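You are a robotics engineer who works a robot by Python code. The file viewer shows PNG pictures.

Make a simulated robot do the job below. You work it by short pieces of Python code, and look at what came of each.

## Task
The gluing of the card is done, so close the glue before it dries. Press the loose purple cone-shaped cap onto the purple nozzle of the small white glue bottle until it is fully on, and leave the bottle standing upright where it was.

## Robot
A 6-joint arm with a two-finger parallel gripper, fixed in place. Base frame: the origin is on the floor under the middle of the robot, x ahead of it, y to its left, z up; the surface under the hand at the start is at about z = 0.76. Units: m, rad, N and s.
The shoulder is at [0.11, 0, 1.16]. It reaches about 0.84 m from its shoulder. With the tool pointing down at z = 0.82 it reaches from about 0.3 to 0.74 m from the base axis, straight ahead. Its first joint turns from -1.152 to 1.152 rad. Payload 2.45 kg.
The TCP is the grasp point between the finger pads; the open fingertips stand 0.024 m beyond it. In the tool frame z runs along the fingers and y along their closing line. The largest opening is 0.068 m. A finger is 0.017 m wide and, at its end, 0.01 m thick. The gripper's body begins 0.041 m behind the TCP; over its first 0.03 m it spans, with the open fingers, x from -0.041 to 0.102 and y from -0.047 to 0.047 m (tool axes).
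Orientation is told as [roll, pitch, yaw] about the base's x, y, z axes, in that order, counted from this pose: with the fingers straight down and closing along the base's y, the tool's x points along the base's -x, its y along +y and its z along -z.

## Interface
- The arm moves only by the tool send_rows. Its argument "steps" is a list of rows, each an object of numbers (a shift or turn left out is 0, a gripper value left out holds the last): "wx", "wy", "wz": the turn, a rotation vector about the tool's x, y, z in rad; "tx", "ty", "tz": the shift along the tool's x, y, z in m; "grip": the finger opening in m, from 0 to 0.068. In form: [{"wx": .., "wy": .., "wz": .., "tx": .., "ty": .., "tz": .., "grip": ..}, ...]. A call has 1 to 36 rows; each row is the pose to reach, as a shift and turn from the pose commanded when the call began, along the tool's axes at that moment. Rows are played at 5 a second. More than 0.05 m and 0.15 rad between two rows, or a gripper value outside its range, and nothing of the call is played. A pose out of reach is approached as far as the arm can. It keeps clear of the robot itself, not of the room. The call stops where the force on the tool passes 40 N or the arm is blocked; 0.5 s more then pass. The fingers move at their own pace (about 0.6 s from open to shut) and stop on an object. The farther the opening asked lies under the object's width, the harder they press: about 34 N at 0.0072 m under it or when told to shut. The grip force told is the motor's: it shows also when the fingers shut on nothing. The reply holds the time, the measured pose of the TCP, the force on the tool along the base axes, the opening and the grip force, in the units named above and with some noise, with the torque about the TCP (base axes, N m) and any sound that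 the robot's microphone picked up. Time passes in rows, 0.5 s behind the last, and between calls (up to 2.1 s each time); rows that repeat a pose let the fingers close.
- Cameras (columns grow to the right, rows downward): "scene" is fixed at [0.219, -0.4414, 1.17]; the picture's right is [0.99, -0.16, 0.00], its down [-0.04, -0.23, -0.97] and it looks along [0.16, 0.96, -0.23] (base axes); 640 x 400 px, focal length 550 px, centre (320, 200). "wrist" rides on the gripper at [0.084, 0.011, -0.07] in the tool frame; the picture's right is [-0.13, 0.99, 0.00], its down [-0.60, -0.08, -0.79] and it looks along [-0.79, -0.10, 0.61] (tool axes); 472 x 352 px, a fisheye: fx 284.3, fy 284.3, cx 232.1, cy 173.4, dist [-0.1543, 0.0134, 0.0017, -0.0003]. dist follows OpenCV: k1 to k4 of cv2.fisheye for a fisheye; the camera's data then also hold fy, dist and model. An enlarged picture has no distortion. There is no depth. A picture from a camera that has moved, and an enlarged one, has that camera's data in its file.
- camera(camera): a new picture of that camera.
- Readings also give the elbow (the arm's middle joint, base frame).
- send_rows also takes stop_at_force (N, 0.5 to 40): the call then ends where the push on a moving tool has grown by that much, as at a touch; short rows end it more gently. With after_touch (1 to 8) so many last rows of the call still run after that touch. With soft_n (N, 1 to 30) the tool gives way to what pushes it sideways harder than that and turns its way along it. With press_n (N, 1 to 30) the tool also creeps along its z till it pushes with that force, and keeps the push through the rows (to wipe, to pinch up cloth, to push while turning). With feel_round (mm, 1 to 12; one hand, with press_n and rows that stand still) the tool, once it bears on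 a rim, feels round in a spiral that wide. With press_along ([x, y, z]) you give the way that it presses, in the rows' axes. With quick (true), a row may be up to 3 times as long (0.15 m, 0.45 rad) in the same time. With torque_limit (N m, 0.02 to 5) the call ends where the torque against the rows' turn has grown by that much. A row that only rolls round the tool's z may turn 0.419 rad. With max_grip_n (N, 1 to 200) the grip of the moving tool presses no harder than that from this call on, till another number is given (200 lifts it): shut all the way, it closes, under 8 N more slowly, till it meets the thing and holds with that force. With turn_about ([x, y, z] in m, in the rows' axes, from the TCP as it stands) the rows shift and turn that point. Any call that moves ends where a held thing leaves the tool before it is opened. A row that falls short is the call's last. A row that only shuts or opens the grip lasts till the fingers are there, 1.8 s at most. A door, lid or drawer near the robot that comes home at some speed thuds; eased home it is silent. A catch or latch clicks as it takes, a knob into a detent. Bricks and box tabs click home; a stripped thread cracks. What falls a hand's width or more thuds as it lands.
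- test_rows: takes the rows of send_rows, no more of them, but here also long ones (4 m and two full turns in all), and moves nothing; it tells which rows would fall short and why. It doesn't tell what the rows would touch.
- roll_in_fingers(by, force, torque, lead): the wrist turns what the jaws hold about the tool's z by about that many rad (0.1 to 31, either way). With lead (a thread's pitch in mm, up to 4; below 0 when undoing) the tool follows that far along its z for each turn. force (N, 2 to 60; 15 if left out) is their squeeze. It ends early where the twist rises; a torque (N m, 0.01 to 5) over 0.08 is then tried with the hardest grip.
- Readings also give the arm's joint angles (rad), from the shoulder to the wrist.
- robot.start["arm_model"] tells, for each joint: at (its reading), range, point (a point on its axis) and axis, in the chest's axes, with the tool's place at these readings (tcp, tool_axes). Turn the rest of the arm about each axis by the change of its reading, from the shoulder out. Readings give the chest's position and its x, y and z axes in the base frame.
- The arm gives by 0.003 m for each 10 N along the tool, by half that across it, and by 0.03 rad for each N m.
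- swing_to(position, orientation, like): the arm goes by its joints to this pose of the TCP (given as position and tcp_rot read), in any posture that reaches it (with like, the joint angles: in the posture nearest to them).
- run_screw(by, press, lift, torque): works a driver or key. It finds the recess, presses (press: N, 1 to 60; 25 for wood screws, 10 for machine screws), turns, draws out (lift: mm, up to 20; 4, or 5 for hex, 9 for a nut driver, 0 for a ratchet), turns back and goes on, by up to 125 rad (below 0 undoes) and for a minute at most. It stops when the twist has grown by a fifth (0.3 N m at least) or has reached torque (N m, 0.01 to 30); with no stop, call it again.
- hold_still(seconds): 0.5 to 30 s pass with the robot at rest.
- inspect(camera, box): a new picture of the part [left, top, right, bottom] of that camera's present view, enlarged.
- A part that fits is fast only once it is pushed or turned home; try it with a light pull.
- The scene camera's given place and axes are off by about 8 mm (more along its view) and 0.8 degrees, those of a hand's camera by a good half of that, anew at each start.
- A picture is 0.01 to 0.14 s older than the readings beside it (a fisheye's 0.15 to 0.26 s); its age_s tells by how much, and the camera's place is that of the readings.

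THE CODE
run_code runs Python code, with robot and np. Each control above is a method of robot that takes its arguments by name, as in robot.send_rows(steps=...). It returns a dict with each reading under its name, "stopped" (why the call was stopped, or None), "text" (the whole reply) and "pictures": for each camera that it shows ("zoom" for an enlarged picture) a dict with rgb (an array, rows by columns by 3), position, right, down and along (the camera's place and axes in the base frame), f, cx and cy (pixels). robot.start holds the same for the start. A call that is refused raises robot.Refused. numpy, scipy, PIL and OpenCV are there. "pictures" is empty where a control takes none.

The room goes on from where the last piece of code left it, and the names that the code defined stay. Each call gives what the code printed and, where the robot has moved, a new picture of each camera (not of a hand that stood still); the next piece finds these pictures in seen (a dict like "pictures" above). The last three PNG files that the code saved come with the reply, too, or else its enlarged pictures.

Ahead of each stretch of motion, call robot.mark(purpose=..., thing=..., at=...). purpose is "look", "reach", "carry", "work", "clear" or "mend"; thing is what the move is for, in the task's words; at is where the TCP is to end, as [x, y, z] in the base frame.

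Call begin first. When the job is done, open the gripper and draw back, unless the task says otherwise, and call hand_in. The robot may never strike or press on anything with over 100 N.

Request:
begin()

```text
The code runs in /workdir/runs/start0.
t: 0.0
position: [0.3543, 0.2525, 1.1495]
tcp_rot: [0.0, 0.0, 0.0]
contact_force: [-0.4, -1.1, 0.5]
torque: [0.01, 0.02, 0.01]
gripper_width: 0.0681
grip_force: 0.0
joint angles: [-0.801, 0.042, 0.0, 2.063, 0.0, 1.035, 0.801]
elbow: [0.1409, 0.0304, 1.4722]
chest position: [0.1102, -0.0001, 1.1611]
chest axes: [[1.0, -0.0002, 0.0], [0.0002, 1.0, 0.0], [0.0, 0.0, 1.0]]
at 0 s; pictures: scene, wrist
```

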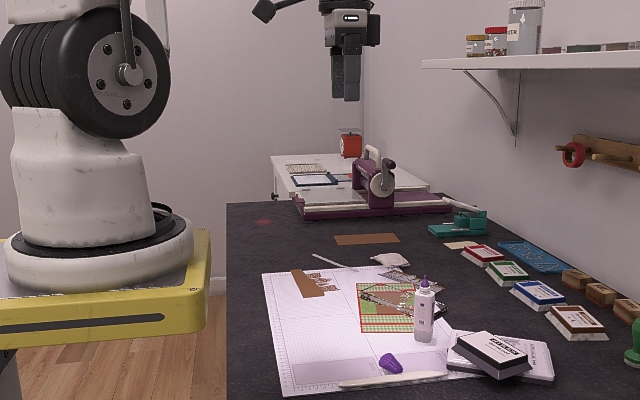

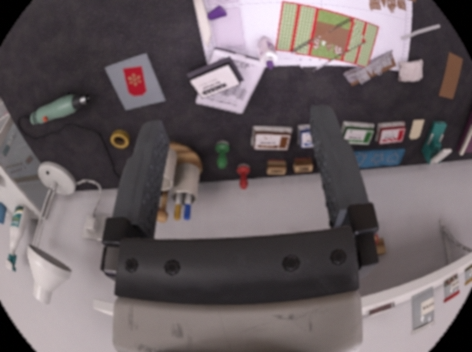

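```python
from PIL import Image
import cv2
print(robot.start.keys())
print(robot.start['arm_model'])
for k,v in robot.start['pictures'].items():
    print(k,{a:b for a,b in v.items() if a!='rgb'})
r=robot.inspect(camera='scene',box=[360,265,480,385]); z1=r['pictures']['zoom']; print({a:b for a,b in z1.items() if a!='rgb'}, z1['rgb'].shape)
r=robot.inspect(camera='wrist',box=[190,0,300,85]); z2=r['pictures']['zoom']; print({a:b for a,b in z2.items() if a!='rgb'}, z2['rgb'].shape)
r=robot.inspect(camera='scene',box=[360,340,424,385]); z3=r['pictures']['zoom']; print({a:b for a,b in z3.items() if a!='rgb'}, z3['rgb'].shape)
```

```text
dict_keys(['stopped', 'text', 't', 'position', 'tcp_rot', 'contact_force', 'torque', 'gripper_width', 'grip_force', 'joint angles', 'elbow', 'chest position', 'chest axes', 'pictures', 'arm_model'])
{'at': [-0.80041, 0.04206, 0.0, 2.06368, 0.00017, 1.0355, 0.80041], 'range': [[-1.11701, 1.11701], [-0.31416, 2.70526], [0.0, 0.0], [0.03491, 2.56563], [-2.86234, 2.86234], [-2.00713, 2.00713], [-3.00197, 3.00197]], 'point': [[0.0, 0.0, -0.118], [0.0, 0.0, 0.0], [0.0028, 0.0029, 0.095], [0.0292, 0.0301, 0.3153], [0.1052, 0.1084, 0.284], [0.245, 0.2525, 0.165], [0.245, 0.2525, 0.099]], 'axis': [[0.0, 0.0, -1.0], [-0.7176, 0.6964, 0.0], [0.0, 0.0, 0.0], [-0.7176, 0.6964, 0.0], [0.5991, 0.6174, -0.5097], [-0.7176, 0.6965, 0.0001], [0.0003, 0.0004, -1.0]], 'slides': [False, False, False, False, False, False, False], 'tcp': [0.2451, 0.2526, -0.012], 'tool_axes': [[-1.0, 0.0001, -0.0003], [0.0001, 1.0, 0.0004], [0.0003, 0.0004, -1.0]]}
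scene {'position': array([ 0.219 , -0.4414,  1.17  ]), 'right': array([ 0.9865, -0.1638,  0.    ]), 'down': array([-0.0379, -0.2281, -0.9729]), 'along': array([ 0.1593,  0.9598, -0.2312]), 'f': 549.5, 'cx': 320.0, 'cy': 200.0, 'age_s': 0.086}
wrist {'position': array([0.2711, 0.2625, 1.2186]), 'right': array([ 0.1282,  0.9918, -0.0011]), 'down': array([ 0.6039, -0.0772,  0.7933]), 'along': array([ 0.7867, -0.1023, -0.6088]), 'f': 284.3, 'cx': 232.1, 'cy': 173.4, 'fy': 284.3, 'dist': array([-0.1543,  0.0134,  0.0017, -0.0003]), 'model': 'fisheye', 'age_s': 0.186}
{'position': array([ 0.219 , -0.4414,  1.17  ]), 'right': array([ 0.9865, -0.1638,  0.    ]), 'down': array([-0.0379, -0.2281, -0.9729]), 'along': array([ 0.1593,  0.9598, -0.2312]), 'f': 1831.7, 'cx': -13.3, 'cy': -216.7, 'age_s': 0.086} (400, 640, 3)
{'position': array([0.2711, 0.2625, 1.2186]), 'right': array([ 0.1282,  0.9918, -0.0011]), 'down': array([ 0.6039, -0.0772,  0.7933]), 'along': array([ 0.7867, -0.1023, -0.6088]), 'f': 944.3, 'cx': 177.5, 'cy': 765.9, 'age_s': 0.186} (472, 472, 3)
{'position': array([ 0.219 , -0.4414,  1.17  ]), 'right': array([ 0.9865, -0.1638,  0.    ]), 'down': array([-0.0379, -0.2281, -0.9729]), 'along': array([ 0.1593,  0.9598, -0.2312]), 'f': 4884.4, 'cx': -320.0, 'cy': -1244.4, 'age_s': 0.086} (400, 640, 3)
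at 0 s; pictures: 002_zoom.png, 003_zoom.png, 004_zoom.png
```

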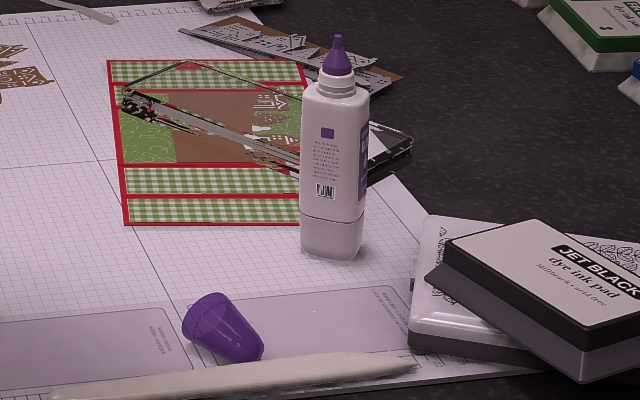

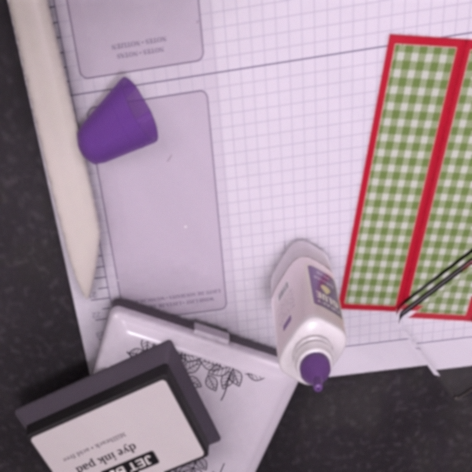

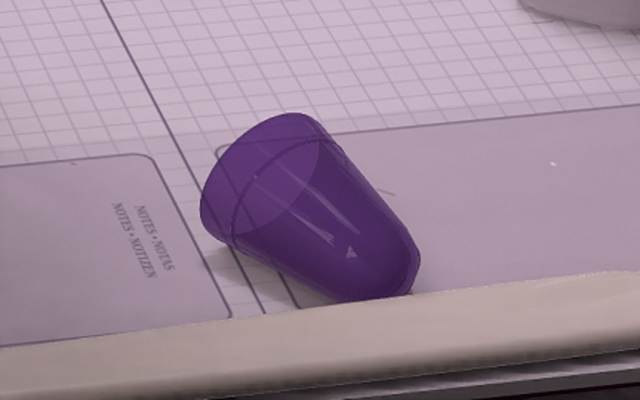

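```python
def info(z): return {a:(np.round(b,4) if not isinstance(b,str) else b) for a,b in z.items() if a!='rgb'}
def zoom(cam,box):
    z=robot.inspect(camera=cam,box=box)['pictures']['zoom']; print(info(z), z['rgb'].shape); return z
zs_b=zoom('scene',[385,268,465,318])
zw_c=zoom('wrist',[198,0,238,30])
zw_b=zoom('wrist',[245,32,290,74])
zs_c=z3
```

```text
{'position': array([ 0.219 , -0.4414,  1.17  ]), 'right': array([ 0.9865, -0.1638,  0.    ]), 'down': array([-0.0379, -0.2281, -0.9729]), 'along': array([ 0.1593,  0.9598, -0.2312]), 'f': np.float64(4396.0), 'cx': np.float64(-520.0), 'cy': np.float64(-544.0), 'age_s': np.float64(0.086)} (400, 640, 3)
{'position': array([0.2711, 0.2625, 1.2186]), 'right': array([ 0.1282,  0.9918, -0.0011]), 'down': array([ 0.6039, -0.0772,  0.7933]), 'along': array([ 0.7867, -0.1023, -0.6088]), 'f': np.float64(1760.8), 'cx': np.float64(346.4), 'cy': np.float64(1425.5), 'age_s': np.float64(0.186)} (472, 472, 3)
{'position': array([0.2711, 0.2625, 1.2186]), 'right': array([ 0.1282,  0.9918, -0.0011]), 'down': array([ 0.6039, -0.0772,  0.7933]), 'along': array([ 0.7867, -0.1023, -0.6088]), 'f': np.float64(1760.8), 'cx': np.float64(-18.3), 'cy': np.float64(1080.3), 'age_s': np.float64(0.186)} (472, 472, 3)
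at 0 s; pictures: 005_zoom.png, 006_zoom.png, 007_zoom.png
```

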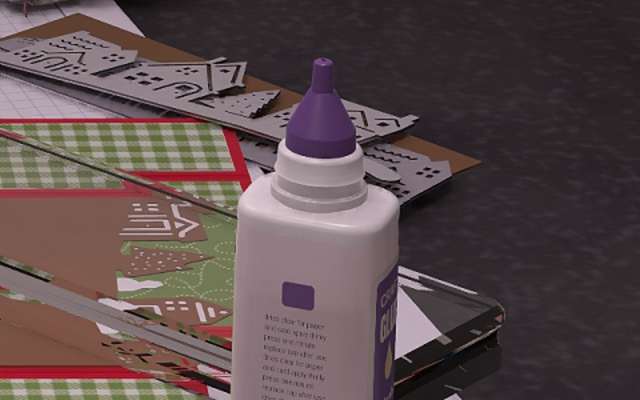

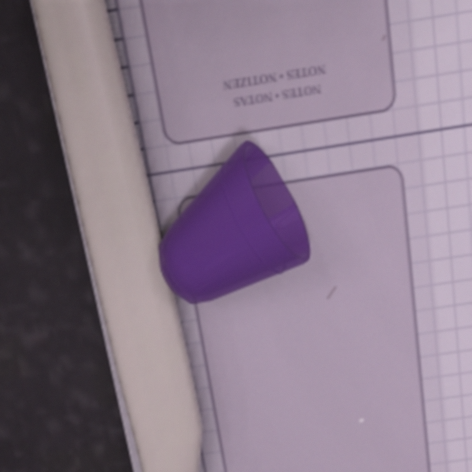

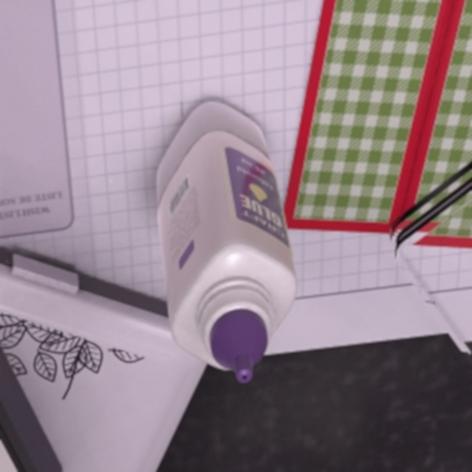

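```python
def ray(z,u,v):
    if z.get('model')=='fisheye':
        K=np.array([[z['f'],0,z['cx']],[0,z['fy'],z['cy']],[0,0,1]])
        p=cv2.fisheye.undistortPoints(np.array([[[u,v]]],float),K,np.array(z['dist']))[0,0]
    else: p=[(u-z['cx'])/z['f'],(v-z['cy'])/z['f']]
    d=np.array(z['right'])*p[0]+np.array(z['down'])*p[1]+np.array(z['along'])
    return np.array(z['position']),d/np.linalg.norm(d)
def onz(z,u,v,h):
    o,d=ray(z,u,v); return o+d*(h-o[2])/d[2]
def tri(*rs):
    A=np.zeros((3,3));b=np.zeros(3)
    for o,d in rs:
        M=np.eye(3)-np.outer(d,d);A+=M;b+=M@o
    p=np.linalg.solve(A,b)
    return p,[np.linalg.norm(np.cross(p-o,d)) for o,d in rs]
def proj(z,P):
    P=np.atleast_2d(P)-z['position']
    c=np.stack([P@z['right'],P@z['down'],P@z['along']],1)
    if z.get('model')=='fisheye':
        K=np.array([[z['f'],0,z['cx']],[0,z['fy'],z['cy']],[0,0,1]])
        return cv2.fisheye.projectPoints(c[None],np.zeros(3),np.zeros(3),K,np.array(z['dist']))[0][0]
    return np.stack([z['cx']+z['f']*c[:,0]/c[:,2],z['cy']+z['f']*c[:,1]/c[:,2]],1)
np.set_printoptions(precision=4,suppress=True)
print('tip',tri(ray(zs_b,323,60),ray(zw_b,244.5,377)))
print('white spot',tri(ray(zs_c,553,163),ray(zw_c,361,420)))
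print('mark',tri(ray(zs_c,388,192),ray(zw_c,331.5,292.5)))
print('card corner',tri(ray(z1,125,225),ray(z2,390,35)))
print('folder tip',tri(ray(z1,417,365),ray(z2,88,297)))
for n,(u,v) in dict(a=(247,141),b=(309,258),c=(161,244),d=(192,303)).items():
    print(n,onz(zw_c,u,v,0.77))
print(onz(zs_c,260,172,0.772),onz(zs_c,388,272,0.767))
print(onz(z1,332,250,0.76))
```

```text
tip (array([0.4928, 0.2909, 0.8688]), [np.float64(0.007185648491399788), np.float64(0.007185648491399758)])
white spot (array([0.4681, 0.2402, 0.7646]), [np.float64(0.007091119356031133), np.float64(0.00709111935603135)])
mark (array([0.4395, 0.2368, 0.7644]), [np.float64(0.006913826591430906), np.float64(0.006913826591430948)])
card corner (array([0.4065, 0.3288, 0.7667]), [np.float64(0.006505356390404997), np.float64(0.006505356390404868)])
folder tip (array([0.4937, 0.1897, 0.7657]), [np.float64(0.007471988305454461), np.float64(0.007471988305454272)])
a [0.3991 0.224  0.77  ]
b [0.4227 0.234  0.77  ]
c [0.4158 0.2016 0.77  ]
d [0.4283 0.2061 0.77  ]
[0.4248 0.2364 0.772 ] [0.4386 0.2125 0.767 ]
[0.5062 0.3038 0.76  ]
at 0 s; pictures: none, as the robot has not moved
```

```python
zs_g=zoom('scene',[300,45,396,105])
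zw_g=zoom('wrist',[90,80,390,280])
zw_t=zoom('wrist',[150,0,330,130])
W0=robot.camera(camera='wrist'); S0=robot.camera(camera='scene')
print(W0['text'])
```

```text
{'position': array([ 0.219 , -0.4414,  1.17  ]), 'right': array([ 0.9865, -0.1638,  0.    ]), 'down': array([-0.0379, -0.2281, -0.9729]), 'along': array([ 0.1593,  0.9598, -0.2312]), 'f': np.float64(3663.3), 'cx': np.float64(133.3), 'cy': np.float64(1033.3), 'age_s': np.float64(0.086)} (400, 640, 3)
{'position': array([0.2711, 0.2625, 1.2186]), 'right': array([ 0.1282,  0.9918, -0.0011]), 'down': array([ 0.6039, -0.0772,  0.7933]), 'along': array([ 0.7867, -0.1023, -0.6088]), 'f': np.float64(344.7), 'cx': np.float64(217.9), 'cy': np.float64(223.2), 'age_s': np.float64(0.186)} (472, 472, 3)
{'position': array([0.2711, 0.2625, 1.2186]), 'right': array([ 0.1282,  0.9918, -0.0011]), 'down': array([ 0.6039, -0.0772,  0.7933]), 'along': array([ 0.7867, -0.1023, -0.6088]), 'f': np.float64(550.3), 'cx': np.float64(211.5), 'cy': np.float64(508.8), 'age_s': np.float64(0.186)} (472, 472, 3)
taken
at 0 s; pictures: 008_zoom.png, 009_zoom.png, 010_zoom.png
```

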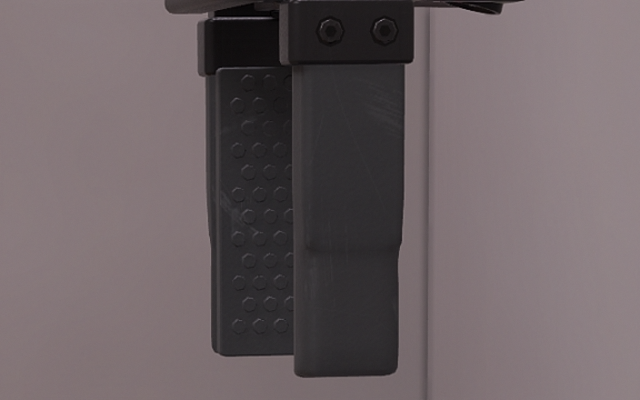

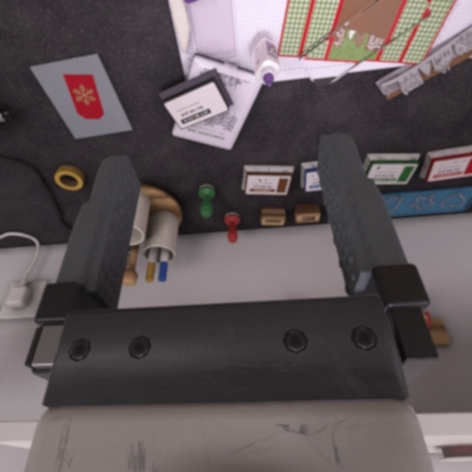

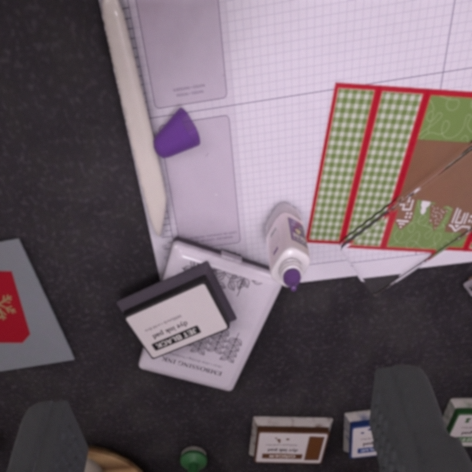

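```python
from scipy.spatial.transform import Rotation as Rot
R0=np.diag([-1.,1,-1])
def Rtool(rpy): return Rot.from_euler('xyz',rpy).as_matrix()@R0
def rpy_of(R): return Rot.from_matrix(R@R0.T).as_euler('xyz')
def pose(r): return np.array(r['position']),Rtool(r['tcp_rot'])
def box_edges(lo,hi):
    c=np.array([[x,y,z] for x in (lo[0],hi[0]) for y in (lo[1],hi[1]) for z in (lo[2],hi[2])])
    return [(c[i],c[j]) for i in range(8) for j in range(i+1,8) if bin(i^j).count('1')==1]
def draw_fingers(z,p,R,w,img=None,s=1):
    img=cv2.resize(z['rgb'],None,fx=s,fy=s,interpolation=cv2.INTER_CUBIC) if img is None else img
    for sg in (-1,1):
        for a,b in box_edges([-0.0085,sg*w/2,-0.024],[0.0085,sg*(w/2+0.01),0.024]):
            q=(proj(z,np.array([p+R@a,p+R@b]))+0.5)*s-0.5
            cv2.line(img,tuple(np.round(q[0]*16).astype(int)),tuple(np.round(q[1]*16).astype(int)),(0,255,0),1,cv2.LINE_AA,4)
    return img
def gam(im,g=0.6): return (255*(im/255.)**g).astype(np.uint8)
p0,Rs=pose(robot.start)
Image.fromarray(gam(draw_fingers(zs_g,p0,Rs,0.068,s=1.5))).save('a.png')
Image.fromarray(gam(draw_fingers(zw_g,p0,Rs,0.068,s=2))).save('b.png')
print(W0.keys())
w=robot.start['pictures']['wrist']
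print(Rs.T@(w['position']-p0), Rs.T@w['right'],Rs.T@w['down'],Rs.T@w['along'])
```

```text
dict_keys(['stopped', 'text', 'taken', 'pictures'])
[ 0.0832  0.01   -0.0691] [-0.1282  0.9918  0.0011] [-0.6039 -0.0772 -0.7933] [-0.7867 -0.1023  0.6088]
at 0 s; pictures: a.png, b.png
```

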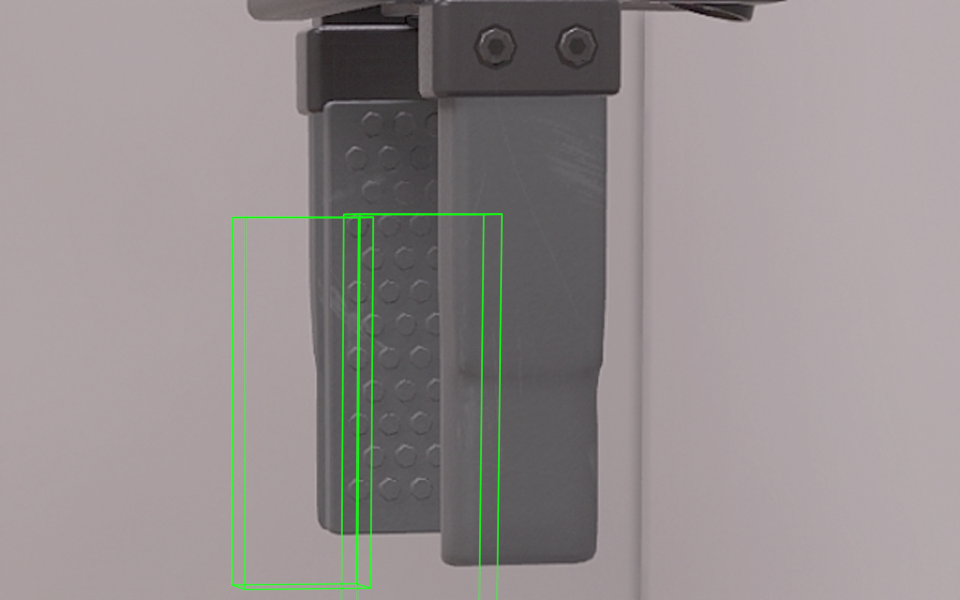

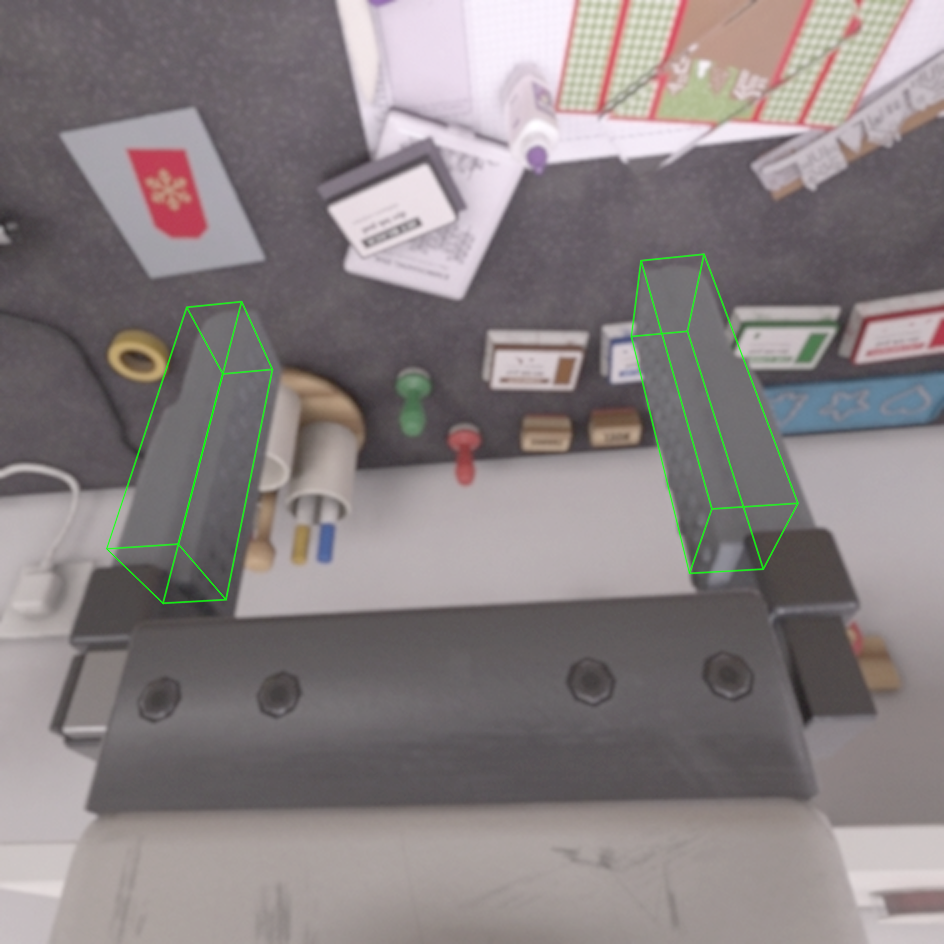

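```python
zs_h=zoom('scene',[230,0,410,112])
zs_i=zoom('scene',[430,315,566,400])
zs_f=zoom('scene',[330,325,450,400])
```

```text
{'position': array([ 0.219 , -0.4414,  1.17  ]), 'right': array([ 0.9865, -0.1638,  0.    ]), 'down': array([-0.0379, -0.2281, -0.9729]), 'along': array([ 0.1593,  0.9598, -0.2312]), 'f': np.float64(1953.8), 'cx': np.float64(320.0), 'cy': np.float64(711.1), 'age_s': np.float64(0.086)} (400, 640, 3)
{'position': array([ 0.219 , -0.4414,  1.17  ]), 'right': array([ 0.9865, -0.1638,  0.    ]), 'down': array([-0.0379, -0.2281, -0.9729]), 'along': array([ 0.1593,  0.9598, -0.2312]), 'f': np.float64(2585.9), 'cx': np.float64(-517.6), 'cy': np.float64(-541.2), 'age_s': np.float64(0.086)} (400, 640, 3)
{'position': array([ 0.219 , -0.4414,  1.17  ]), 'right': array([ 0.9865, -0.1638,  0.    ]), 'down': array([-0.0379, -0.2281, -0.9729]), 'along': array([ 0.1593,  0.9598, -0.2312]), 'f': np.float64(2930.6), 'cx': np.float64(-53.3), 'cy': np.float64(-666.7), 'age_s': np.float64(0.086)} (400, 640, 3)
at 0 s; pictures: 013_zoom.png, 014_zoom.png, 015_zoom.png
```

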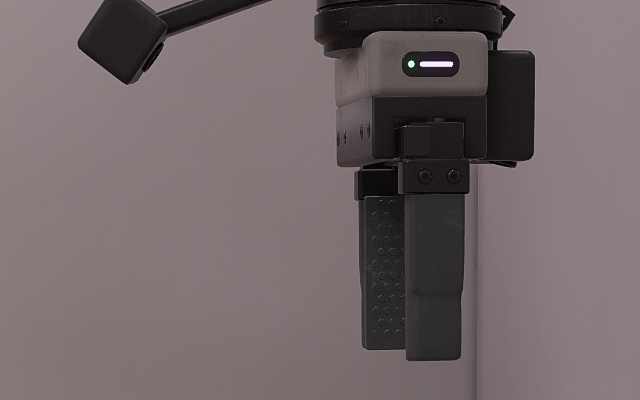

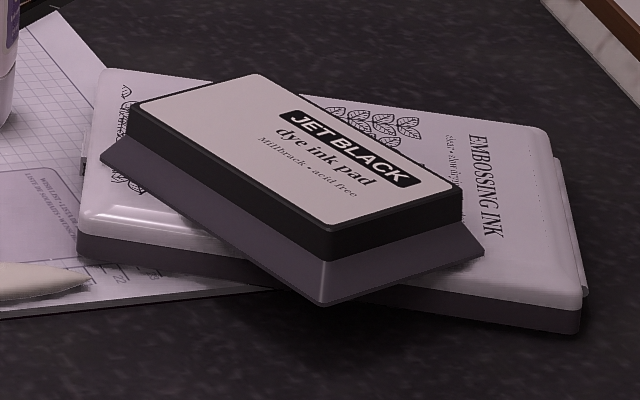

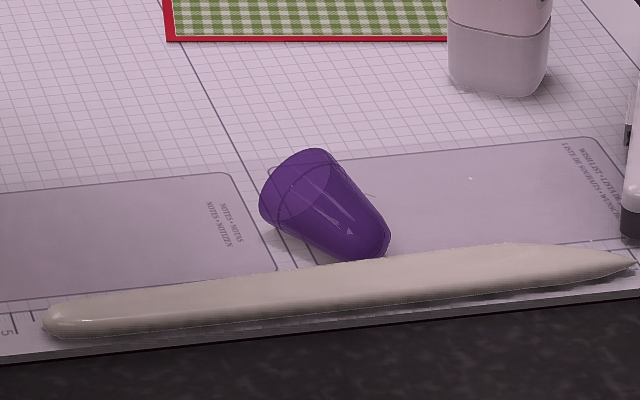

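```python
from scipy.optimize import least_squares
def corr(z,c):
    Rm=np.stack([z['right'],z['down'],z['along']],1)
    U,_,Vt=np.linalg.svd(Rm); Rm=U@Vt
    R2=Rm@Rot.from_rotvec(c[3:6]).as_matrix()
    y=dict(z); y['position']=np.array(z['position'])+Rm@c[:3]; y['right'],y['down'],y['along']=R2.T
    return y
def is_scene(z): return abs(z['position'][1]+0.4414)<1e-3
pairs={'tip':[(zs_b,323,60),(zw_b,244.5,377)],
'spot':[(zs_c,553,163),(zw_c,361,420)],
'mark':[(zs_c,388,192),(zw_c,331.5,292.5)],
'card':[(z1,125,225),(z2,390,35)],
'ftip':[(z1,417,365),(z2,88,297)],
'inkL':[(zs_i,100,157),(zw_t,206,262)],
'inkF':[(zs_i,322,304),(zw_t,118,304)],
'inkT':[(zs_i,328,232),(zw_t,124,316)],
}
def res(x):
    cs,cw=x[:6],x[6:12]; out=[cs[:3]/np.array([.006,.006,.01]),cs[3:]/0.01,cw[:3]/0.003,cw[3:]/0.006]
    for i,(k,ob) in enumerate(pairs.items()):
        P=x[12+3*i:15+3*i]
        for z,u,v in ob:
            out.append((proj(corr(z,cs if is_scene(z) else cw),P)[0]-[u,v])/z['f']/(0.001 if i<4 else 0.004))
    out.append([(x[12+5]-x[12+8])/0.0003,(x[12+5]+0.0005-x[12+11])/0.0005,(x[17]-0.762)/0.004])
    zz=corr(zs_g,cs)
    out.append((proj(zz,p0+Rs@[0,-0.044,0.024])[0]-[348,376])/zz['f']/0.0015)
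    out.append((proj(zz,p0+Rs@[0.0085,0.034,0.024])[0]-[219,355])/zz['f']/0.0015)
    zz=corr(zw_g,cw)
    out.append((proj(zz,p0+Rs@[0.008,-0.039,0.0235])[0]-[117,155.5])/zz['f']/0.008)
    out.append((proj(zz,p0+Rs@[0.008,0.039,0.0235])[0]-[336,133])/zz['f']/0.008)
    return np.concatenate(out)
x0=np.concatenate([np.zeros(12)]+[tri(*[ray(*o) for o in ob])[0] for ob in pairs.values()])
s=least_squares(res,x0,x_scale=0.01); print(s.cost); cs,cw=s.x[:6],s.x[6:12]; print(cs,cw)
for i,k in enumerate(pairs): print(k,s.x[12+3*i:15+3*i])
print(np.round(s.fun,1))
```

```text
3.119111013655957
[-0.0067  0.0035  0.0043 -0.0044 -0.0071  0.0044] [-0.0017  0.     -0.0037 -0.0012 -0.     -0.0017]
tip [0.4849 0.2902 0.8659]
spot [0.4601 0.239  0.7617]
mark [0.4315 0.2355 0.7617]
card [0.3989 0.3283 0.7622]
ftip [0.4853 0.1885 0.7636]
inkL [0.5031 0.2253 0.7811]
inkF [0.5323 0.1425 0.7796]
inkT [0.5349 0.149  0.7964]
[-1.1  0.6  0.4 -0.4 -0.7  0.4 -0.6  0.  -1.2 -0.2 -0.  -0.3  0.1 -0.1
 -0.  -0.1 -0.1  0.2  0.1  0.  -0.3 -0.2 -0.1  0.1  0.4 -0.   0.  -0.1
 -0.2  0.1  0.   0.1  0.1 -0.  -0.  -0.   0.1 -0.1  0.  -0.1 -0.3  0.2
 -0.   0.2  0.1 -0.  -0.1 -0.3  0.2  0.2 -0.2 -0.7 -0.1  0.5  0. ]
at 0 s; pictures: none, as the robot has not moved
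```

```python
def purple_contour(z,seed=None,thr=0.66):
    im=cv2.GaussianBlur(z['rgb'].astype(np.float32),(0,0),0.8)
    ratio=im[...,1]/(im[...,2]+1)
    m=((ratio<thr)&(im[...,2]>im[...,0]*1.03)&(im[...,2]>35)).astype(np.uint8)
    m=cv2.morphologyEx(m,cv2.MORPH_OPEN,np.ones((3,3)))
    cn,_=cv2.findContours(m,cv2.RETR_EXTERNAL,cv2.CHAIN_APPROX_NONE)
    c=max(cn,key=cv2.contourArea) if seed is None else max(cn,key=lambda c:cv2.pointPolygonTest(c,seed,True))
    return c[:,0].astype(float)
def circ(c,a,r,n=72):
    e1=np.cross(a,[0.3,0.5,0.1]);e1/=np.linalg.norm(e1);e2=np.cross(a,e1);t=np.linspace(0,2*np.pi,n,endpoint=False)
    return c+r*(np.outer(np.cos(t),e1)+np.outer(np.sin(t),e2))
def cap_rings(c,a,sh):
    R,b,r,L=sh
    return [circ(c,a,R),circ(c-a*b,a,R),circ(c-a*L,a,r)]
from scipy.spatial import ConvexHull
def sdist(q,pts):
    h=ConvexHull(q); return (pts@h.equations[:,:2].T+h.equations[:,2]).max(1)
def axis(az,el): return np.array([np.cos(az)*np.cos(el),np.sin(az)*np.cos(el),np.sin(el)])
def draw_rings(z,rings,s=2,img=None,col=(0,255,0),pts=None):
    img=cv2.resize(z['rgb'],None,fx=s,fy=s,interpolation=cv2.INTER_CUBIC) if img is None else img
    for r in rings:
        q=(proj(z,r)+0.5)*s-0.5; cv2.polylines(img,[np.round(q*16).astype(np.int32)],True,col,1,cv2.LINE_AA,4)
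    if pts is not None:
        for u,v in pts: cv2.circle(img,(int((u+.5)*s),int((v+.5)*s)),1,(255,255,0),-1)
    return img
views=[(corr(zs_c,cs),purple_contour(zs_c)),(corr(zw_c,cw),purple_contour(zw_c))]
def resc(x):
    rings=np.concatenate(cap_rings(x[:3],axis(x[3],x[4]),x[5:9]))
    return np.concatenate([sdist(proj(z,rings),c[::3])/z['f']*2000 for z,c in views])
f=least_squares(resc,[0.414,0.232,0.774,2.0,0.2,0.012,0.005,0.006,0.028],x_scale=[.01]*3+[1,1]+[.01]*4,loss='soft_l1')
print(f.x,np.degrees(f.x[3:5]),np.std(f.fun)); capx=f.x
for i,(z,c) in enumerate(views): Image.fromarray(draw_rings(z,cap_rings(f.x[:3],axis(*f.x[3:5]),f.x[5:9]),pts=c[::6])).save(f'c{i}.png')
```

```text
[0.4087 0.2264 0.7712 2.0152 0.0821 0.0121 0.0025 0.0067 0.0277] [115.4625   4.706 ] 1.5515125159164422
at 0 s; pictures: c0.png, c1.png
```

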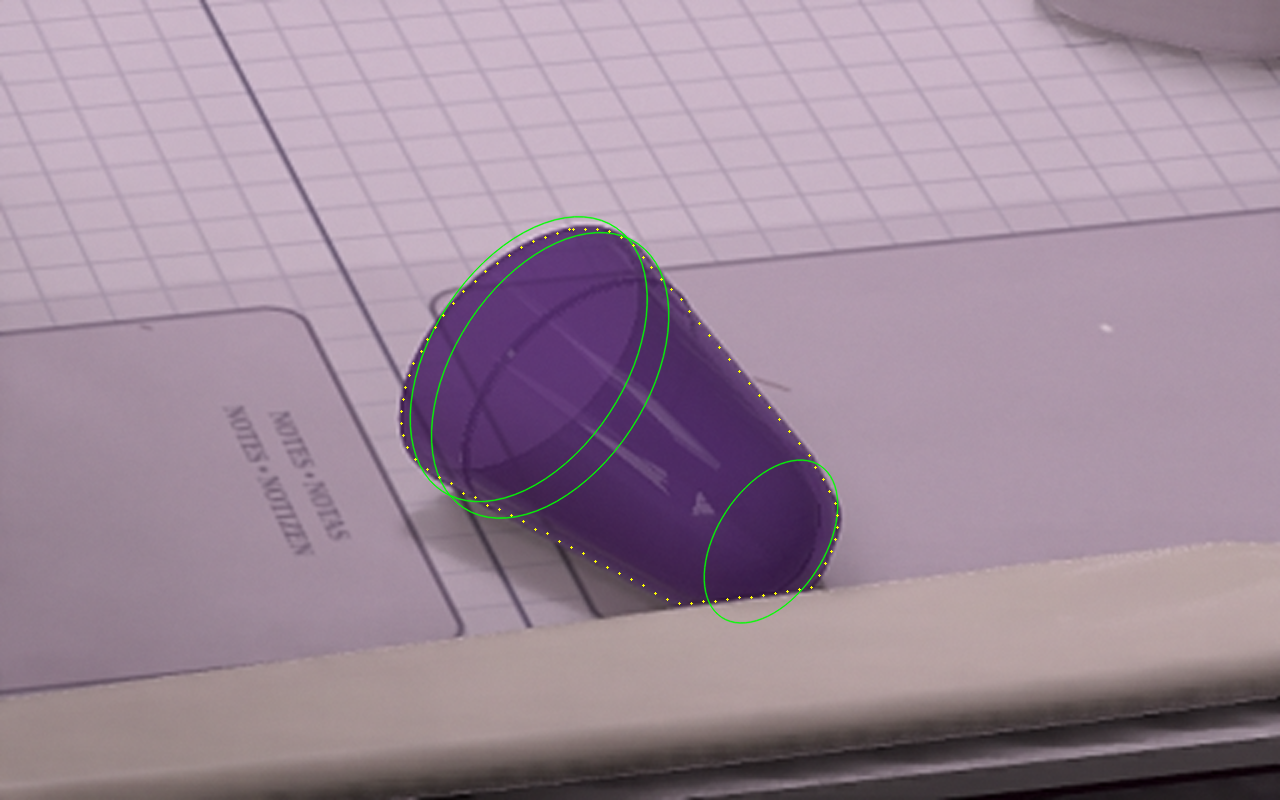

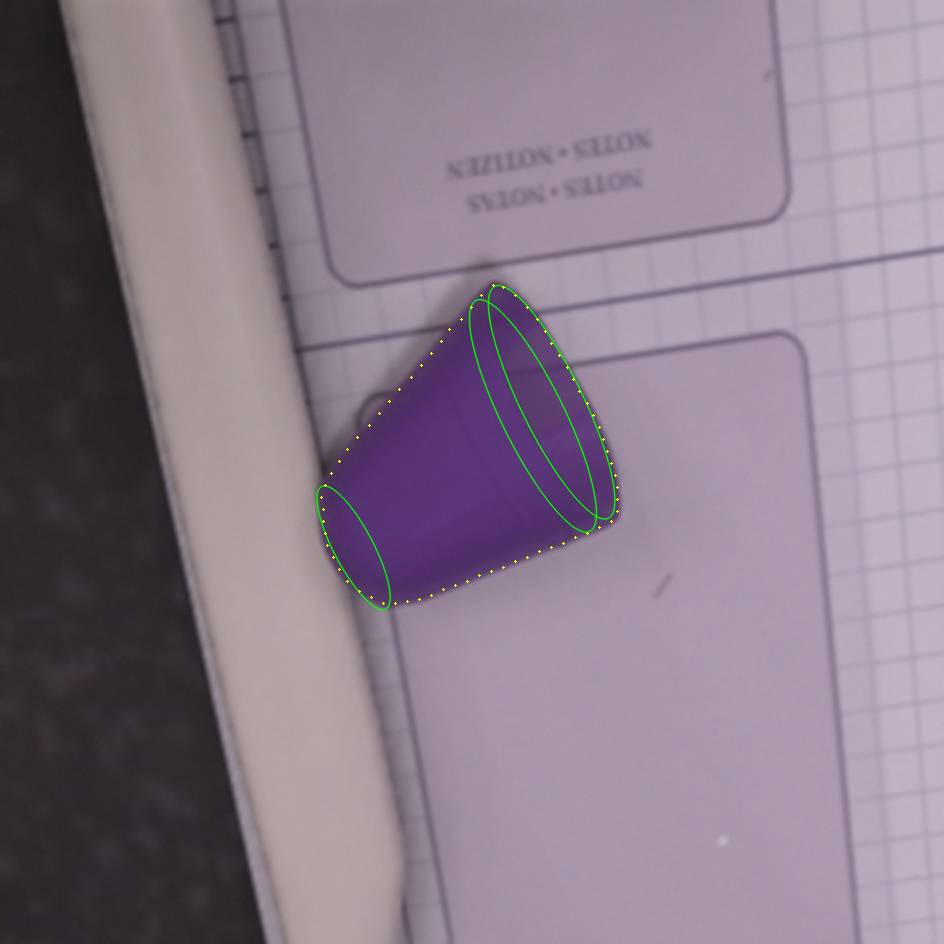

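```python
def Z(cam,box): return robot.inspect(camera=cam,box=[int(round(b)) for b in box])['pictures']['zoom']
tiles0=[Z('wrist',[x,0,x+70,70]) for x in (190,240,290,340)]+[Z('wrist',[185,45,265,120])]
tilesS=[Z('scene',[x,y,x+112,y+70]) for x in (260,350,440) for y in (265,330)]
zs_neck=Z('scene',[400,272,450,304])
def Rlean(az,lean):
    # camera side (tool x) up, tool z leaning toward az by lean (negative: camera below)
    h=np.array([np.cos(az),np.sin(az),0]);up=np.array([0,0,1.])
    z=np.sin(lean)*h-np.cos(lean)*up; x=np.cos(lean)*h+np.sin(lean)*up
    return np.stack([x,np.cross(z,x),z],1)
def row(pb,Rb,p,R,g=None):
    t=Rb.T@(p-pb); w=Rot.from_matrix(Rb.T@R).as_rotvec()
    d=dict(tx=t[0],ty=t[1],tz=t[2],wx=w[0],wy=w[1],wz=w[2])
    if g is not None: d['grip']=g
    return {k:float(v) for k,v in d.items()}
def slerp(Ra,Rb,s): return Ra@Rot.from_rotvec(s*Rot.from_matrix(Ra.T@Rb).as_rotvec()).as_matrix()
def ease(n): t=np.arange(1,n+1)/n; return 3*t**2-2*t**3
def line(pb,Rb,p,R,n,g0=None,g1=None):
    return [row(pb,Rb,pb+(p-pb)*s,slerp(Rb,R,s),None if g1 is None else g0+(g1-g0)*s) for s in ease(n)]
Rg=Rlean(np.radians(115.5),np.radians(40))
rim=np.array([0.409,0.226,0.7735])
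pg=rim-Rg@np.array([0.006,0,0.023]); print(pg)
ppre=pg-Rg[:,2]*0.03+np.array([0,0,0.035]); print(ppre)
rows=line(p0,Rs,ppre,Rg,16,0.068,0.044)
print(robot.test_rows(steps=rows+[row(p0,Rs,pg,Rg)])['text'])
for hd in (0,20,40,60,90):
    Rp=Rlean(np.radians(hd+180),np.radians(-60.5))
    pp=np.array([0.485,0.29,0.84])-Rp@np.array([0.006,0,0.023])
    print(hd,pp,np.degrees(np.linalg.norm(Rot.from_matrix(Rg.T@Rp).as_rotvec())), Rp@Rg.T@axis(np.radians(115.5),np.radians(10.5)))
    rr=[row(p0,Rs,pg,Rg)]+[row(p0,Rs,pg+(pp-pg)*s*np.array([1,1,0])+[0,0,0.13],slerp(Rg,Rp,s)) for s in np.linspace(0,1,10)]+[row(p0,Rs,pp,Rp)]
    print(robot.test_rows(steps=rr)['text'])
```

```text
[0.4173 0.2085 0.7873]
[0.4256 0.1911 0.8452]
every row is in reach
0 [0.4679 0.29   0.8565] 114.52494795825532 [-0. -0. -1.]
would fall short: row 12 (row 12: joint 6 at its end (1 is at the shoulder); short by 0.011 m and 0.017 rad; another posture of the arm reaches the last pose)
20 [0.469  0.2842 0.8565] 123.49939204175233 [-0. -0. -1.]
would fall short: row 7, 8, 9, 10, 11, 12 (row 7: joint 4 at its end (1 is at the shoulder); short by 0.004 m and 0.105 rad; another posture of the arm reaches the last pose)
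40 [0.4719 0.279  0.8565] 133.9073056939175 [ 0. -0. -1.]
would fall short: row 8, 9, 10, 11, 12 (row 8: joint 4 at its end (1 is at the shoulder); short by 0.003 m and 0.07 rad; another posture of the arm reaches the last pose)
60 [0.4765 0.2752 0.8565] 145.35712470678612 [-0. -0. -1.]
would fall short: row 11, 12 (row 11: joint 6 at its end (1 is at the shoulder); short by 0.001 m and 0.052 rad; another posture of the arm reaches the last pose)
90 [0.485  0.2729 0.8565] 163.7743831280336 [ 0. -0. -1.]
every row is in reach
at 0 s; pictures: scene, wrist, 025_zoom.png, 026_zoom.png, 027_zoom.png
```

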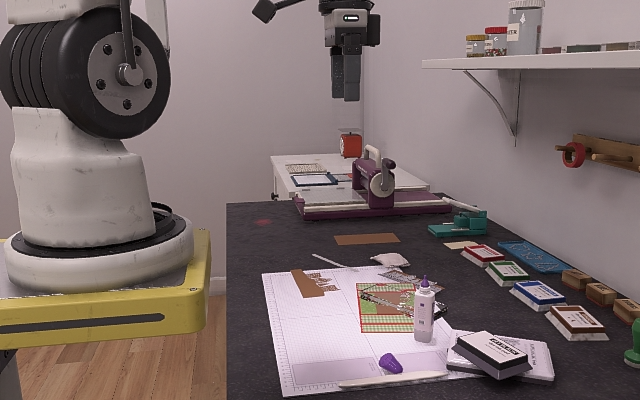

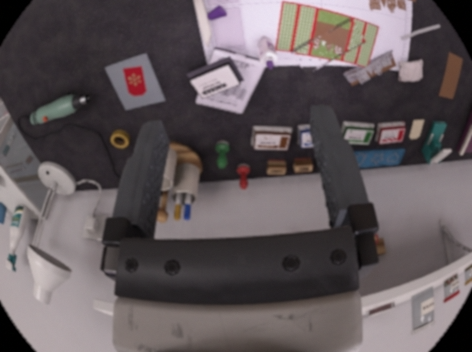

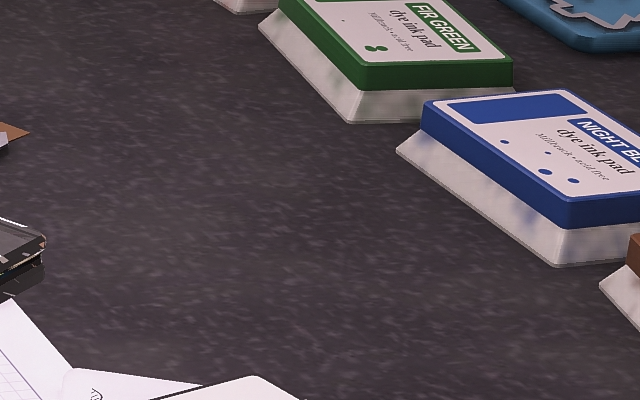

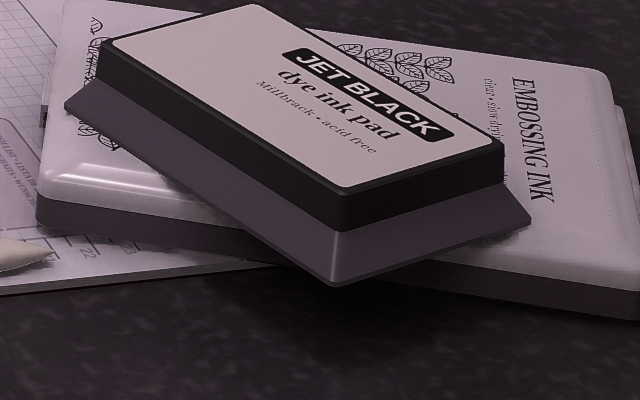

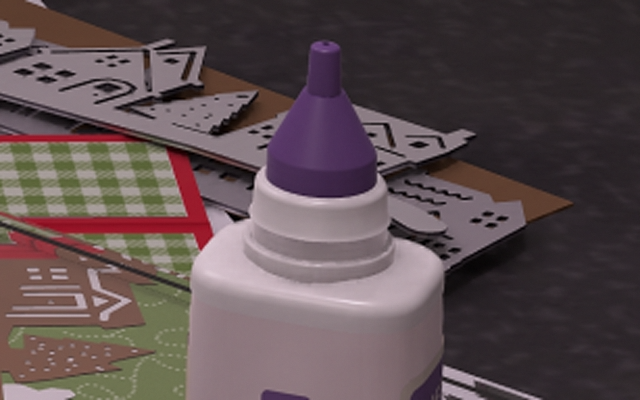

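```python
AM=robot.start['arm_model']; chest=np.array(robot.start['chest position'])
def fk(q,pts=False):
    R=np.eye(3);t=np.zeros(3);P=[]
    for i in range(7):
        ax=np.array(AM['axis'][i]);pt=np.array(AM['point'][i]); P.append(R@pt+t+chest)
        Ri=Rot.from_rotvec(ax*(q[i]-AM['at'][i])).as_matrix()
        t=t+R@(pt-Ri@pt);R=R@Ri
    if pts: return np.array(P)
    return R@np.array(AM['tcp'])+t+chest,R@np.array(AM['tool_axes']).T
def ik(p,R,q0):
    def r(q):
        a,b=fk(q);return np.concatenate([(a-p)*5,Rot.from_matrix(b.T@R).as_rotvec(),(q-q0)*1e-3])
    return least_squares(r,q0).x
q=np.array(AM['at'])
for s_ in np.linspace(0,1,9)[1:]:
    q=ik(p0+(ppre-p0)*s_,slerp(Rs,Rg,s_),q);print(np.round(q,2))
qg=ik(pg,Rg,q);print('g',qg, fk(qg,True)[[3,5]])
for hd in (-80,-64,-50,-35,-20):
    Rp=Rlean(np.radians(hd+180),np.radians(-60.5)); pp=np.array([0.485,0.29,0.84])-Rp@np.array([0.006,0,0.023]);q=qg
    print(hd)
    for i,s_ in enumerate(np.linspace(0,1,13)):
        q=ik(pg+(pp-pg)*s_*np.array([1,1,0])+[0,0,0.12*min(1,s_*2+0.3)],slerp(Rg,Rp,s_),q)
        if i%2==0: print('  ',np.round(q,2))
    q=ik(pp,Rp,q);print('  end',np.round(q,2),fk(q,True)[[3,5]].ravel())
# bottle cross-section: orthographic re-projection on the shoulder plane
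def ortho(z,c,h,half,n=600):
    g=np.linspace(-half,half,n);X,Y=np.meshgrid(c[0]+g,c[1]-g)
    q=proj(z,np.stack([X.ravel(),Y.ravel(),np.full(X.size,h)],1)).reshape(n,n,2).astype(np.float32)
    return cv2.remap(z['rgb'],q[...,0],q[...,1],cv2.INTER_CUBIC)
zn=corr(zs_neck,cs)
for hh in (0.866,0.86,0.85,0.845,0.84,0.838,0.836): print(hh,proj(zn,np.array([0.4849,0.2902,hh])))
Image.fromarray(np.hstack([ortho(zn,(0.4849,0.2902),0.837,0.03),ortho(corr(zw_b,cw),(0.4849,0.2902),0.837,0.03)])).save('o.png')
```

```text
[-0.72  0.11 -0.    2.11  0.11  0.94  0.79]
[-0.65  0.2  -0.    2.13  0.24  0.86  0.76]
[-0.57  0.31 -0.    2.15  0.38  0.79  0.69]
[-0.5   0.43 -0.    2.15  0.54  0.73  0.61]
[-0.43  0.56 -0.    2.12  0.71  0.7   0.5 ]
[-0.36  0.7  -0.    2.09  0.88  0.7   0.41]
[-0.3   0.84 -0.    2.03  1.03  0.72  0.33]
[-0.24  0.99 -0.    1.96  1.15  0.76  0.28]
g [-0.289   1.1636 -0.      1.859   1.28    0.7247  0.1779] [[0.3999 0.086  1.2603]
 [0.4663 0.1058 0.9229]]
-80
   [-0.29  1.05 -0.    1.93  1.24  0.74  0.23]
   [-0.43  0.86 -0.    1.98  0.94  0.51  0.72]
   [-0.58  0.75 -0.    1.94  0.26  0.5   1.56]
   [-0.71  0.8  -0.    1.8  -0.22  0.68  2.15]
   [-0.81  0.92 -0.    1.61 -0.46  0.97  2.44]
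   [-0.88  1.09 -0.    1.37 -0.58  1.29  2.57]
   [-0.93  1.3  -0.    1.07 -0.69  1.64  2.6 ]
  end [-0.93  1.44 -0.    0.95 -0.69  1.62  2.62] [0.3013 0.2539 1.1739 0.4552 0.4586 0.9436]
-64
   [-0.29  1.05 -0.    1.93  1.24  0.74  0.23]
   [-0.44  0.86 -0.    2.    0.98  0.49  0.64]
   [-0.59  0.73 -0.    1.98  0.27  0.43  1.46]
   [-0.72  0.77 -0.    1.87 -0.32  0.57  2.12]
   [-0.84  0.87 -0.    1.72 -0.6   0.84  2.43]
   [-0.92  1.02  0.    1.52 -0.75  1.14  2.56]
   [-0.98  1.2  -0.    1.3  -0.86  1.44  2.59]
  end [-0.98  1.33 -0.    1.19 -0.87  1.42  2.61] [0.2862 0.2607 1.2078 0.4099 0.4438 0.9436]
-50
   [-0.29  1.05 -0.    1.93  1.24  0.74  0.23]
   [-0.43  0.85 -0.    2.01  1.02  0.48  0.55]
   [-0.59  0.72 -0.    2.01  0.31  0.37  1.34]
   [-0.73  0.74 -0.    1.93 -0.42  0.47  2.11]
   [-0.85  0.83 -0.    1.81 -0.76  0.72  2.46]
   [-0.95  0.96  0.    1.66 -0.93  1.    2.58]
   [-1.01  1.12  0.    1.49 -1.04  1.28  2.61]
  end [-1.01  1.25  0.    1.39 -1.06  1.26  2.65] [0.2751 0.2623 1.2325 0.3749 0.4211 0.9436]
-35
   [-0.29  1.05 -0.    1.93  1.24  0.74  0.23]
   [-0.43  0.85 -0.    2.02  1.07  0.48  0.46]
   [-0.58  0.7  -0.    2.05  0.4   0.31  1.16]
   [-0.73  0.72 -0.    2.   -0.54  0.36  2.11]
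   [-0.85  0.79 -0.    1.91 -0.98  0.59  2.53]
   [-0.96  0.9  -0.    1.81 -1.16  0.86  2.65]
   [-1.03  1.04 -0.    1.68 -1.29  1.13  2.68]
  end [-1.03  1.18 -0.    1.59 -1.31  1.12  2.73] [0.2675 0.2603 1.254  0.3448 0.3881 0.9436]
-20
   [-0.29  1.05 -0.    1.93  1.24  0.74  0.23]
   [-0.43  0.85 -0.    2.03  1.12  0.48  0.36]
   [-0.57  0.69  0.    2.08  0.57  0.26  0.9 ]
   [-0.71  0.7   0.    2.06 -0.71  0.24  2.15]
   [-0.84  0.76  0.    2.01 -1.29  0.47  2.67]
   [-0.95  0.86  0.    1.94 -1.48  0.75  2.79]
   [-1.02  0.98  0.    1.86 -1.59  1.02  2.79]
  end [-1.02  1.13 -0.    1.77 -1.63  1.02  2.86] [0.2665 0.2546 1.27   0.3241 0.3485 0.9436]
0.866 [[325.7352  42.4133]]
0.86 [[323.7426  90.1374]]
0.85 [[320.437  169.3092]]
0.845 [[318.7914 208.7235]]
0.84 [[317.1505 248.0241]]
0.838 [[316.4955 263.7126]]
0.836 [[315.8412 279.383 ]]
at 0 s; pictures: o.png
```

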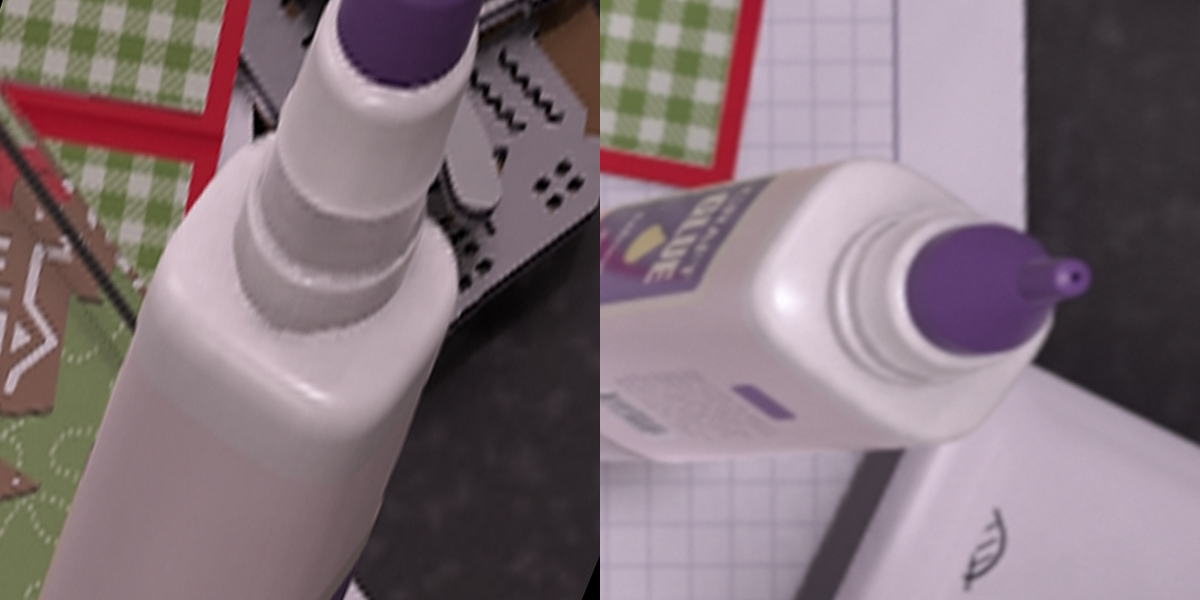

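```python
def short(r): print({k:r[k] for k in r if k not in('pictures','text','chest axes','chest position','elbow')})
pc,Rc=p0.copy(),Rs.copy()
robot.mark(purpose='reach',thing='purple cap',at=[float(v) for v in pg])
r=robot.send_rows(steps=line(pc,Rc,ppre,Rg,16,0.068,0.044)); pc,Rc=ppre.copy(),Rg.copy(); short(r); r1=r
w1=robot.camera(camera='wrist')['pictures']['wrist']; print(info(w1))
```

```text
{'stopped': None, 't': 3.7, 'position': [0.4263, 0.1911, 0.844], 'tcp_rot': [-0.001, 0.695, -1.129], 'contact_force': [0.9, -0.7, -0.4], 'torque': [0.0, 0.03, 0.0], 'gripper_width': 0.0452, 'grip_force': 0.0, 'joint angles': [-0.239, 0.99, 0.0, 1.953, 1.152, 0.757, 0.286], "joints allow a turn about the tool's z of": [2.618, -3.142]}
{'position': array([0.4282, 0.2113, 0.9515]), 'right': array([ 0.9384,  0.3354, -0.0828]), 'down': array([ 0.3453, -0.9124,  0.2195]), 'along': array([-0.002 , -0.2345, -0.9721]), 'f': np.float64(284.3), 'cx': np.float64(232.1), 'cy': np.float64(173.4), 'fy': np.float64(284.3), 'dist': array([-0.1543,  0.0134,  0.0017, -0.0003]), 'model': 'fisheye', 'age_s': np.float64(0.193)}
at 4 s; pictures: scene, wrist
```

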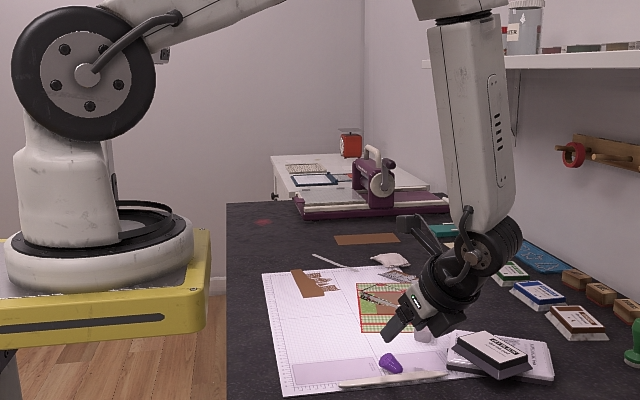

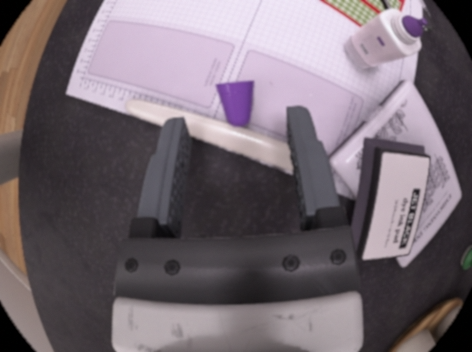

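```python
tiles1=[Z('wrist',[x,0,x+130,130]) for x in (70,170,270)]
z1_f=Z('wrist',[150,70,330,220])
z1_c=Z('wrist',[195,65,275,140])
z1_b=Z('wrist',[340,0,435,80])
s1_g=Z('scene',[345,295,465,385])
```

```text
at 4 s; pictures: 042_zoom.png, 043_zoom.png, 044_zoom.png
```

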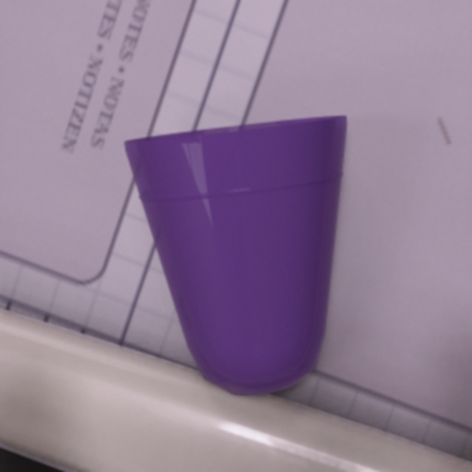

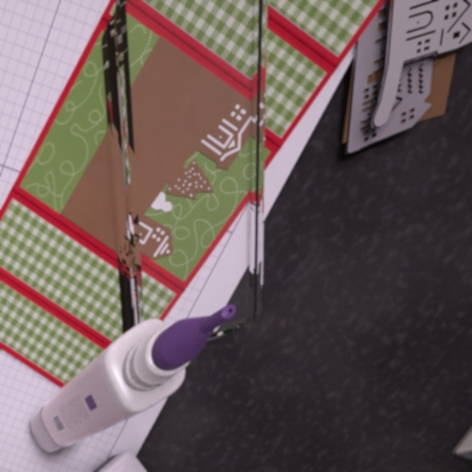

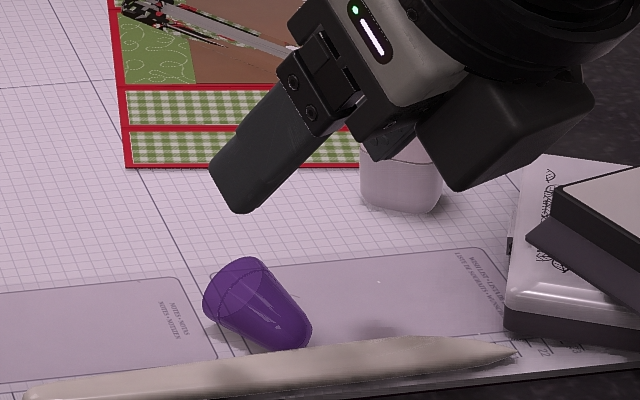

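```python
def cam(z): return corr(z,cs if is_scene(z) else cw)
def inside(z,P,m=5):
    if ((np.atleast_2d(P)-z['position'])@z['along']).min()<=0: return False
    q=proj(z,P);h,w=z['rgb'].shape[:2];return (q[:,0]>m).all() and (q[:,0]<w-m).all() and (q[:,1]>m).all() and (q[:,1]<h-m).all()
def mosaic(tl,c,h,half,n):
    out=np.zeros((n,n,3),np.uint8)
    for z in sorted(tl,key=lambda z:z['f']):
        o=ortho(cam(z),c,h,half,n);m=cv2.erode((o.sum(2)>0).astype(np.uint8),np.ones((7,7)))>0;out[m]=o[m]
    return out
G={'S':tilesS+[zs_c,zs_f,z1],'W0':tiles0+[zw_c,z2],'W1':tiles1+[z1_c,z1_b]}
Image.fromarray(np.hstack([mosaic(G[k],(0.40,0.265),0.7617,0.11,620) for k in G])).save('m.png')
```

```text
at 4 s; pictures: m.png
```

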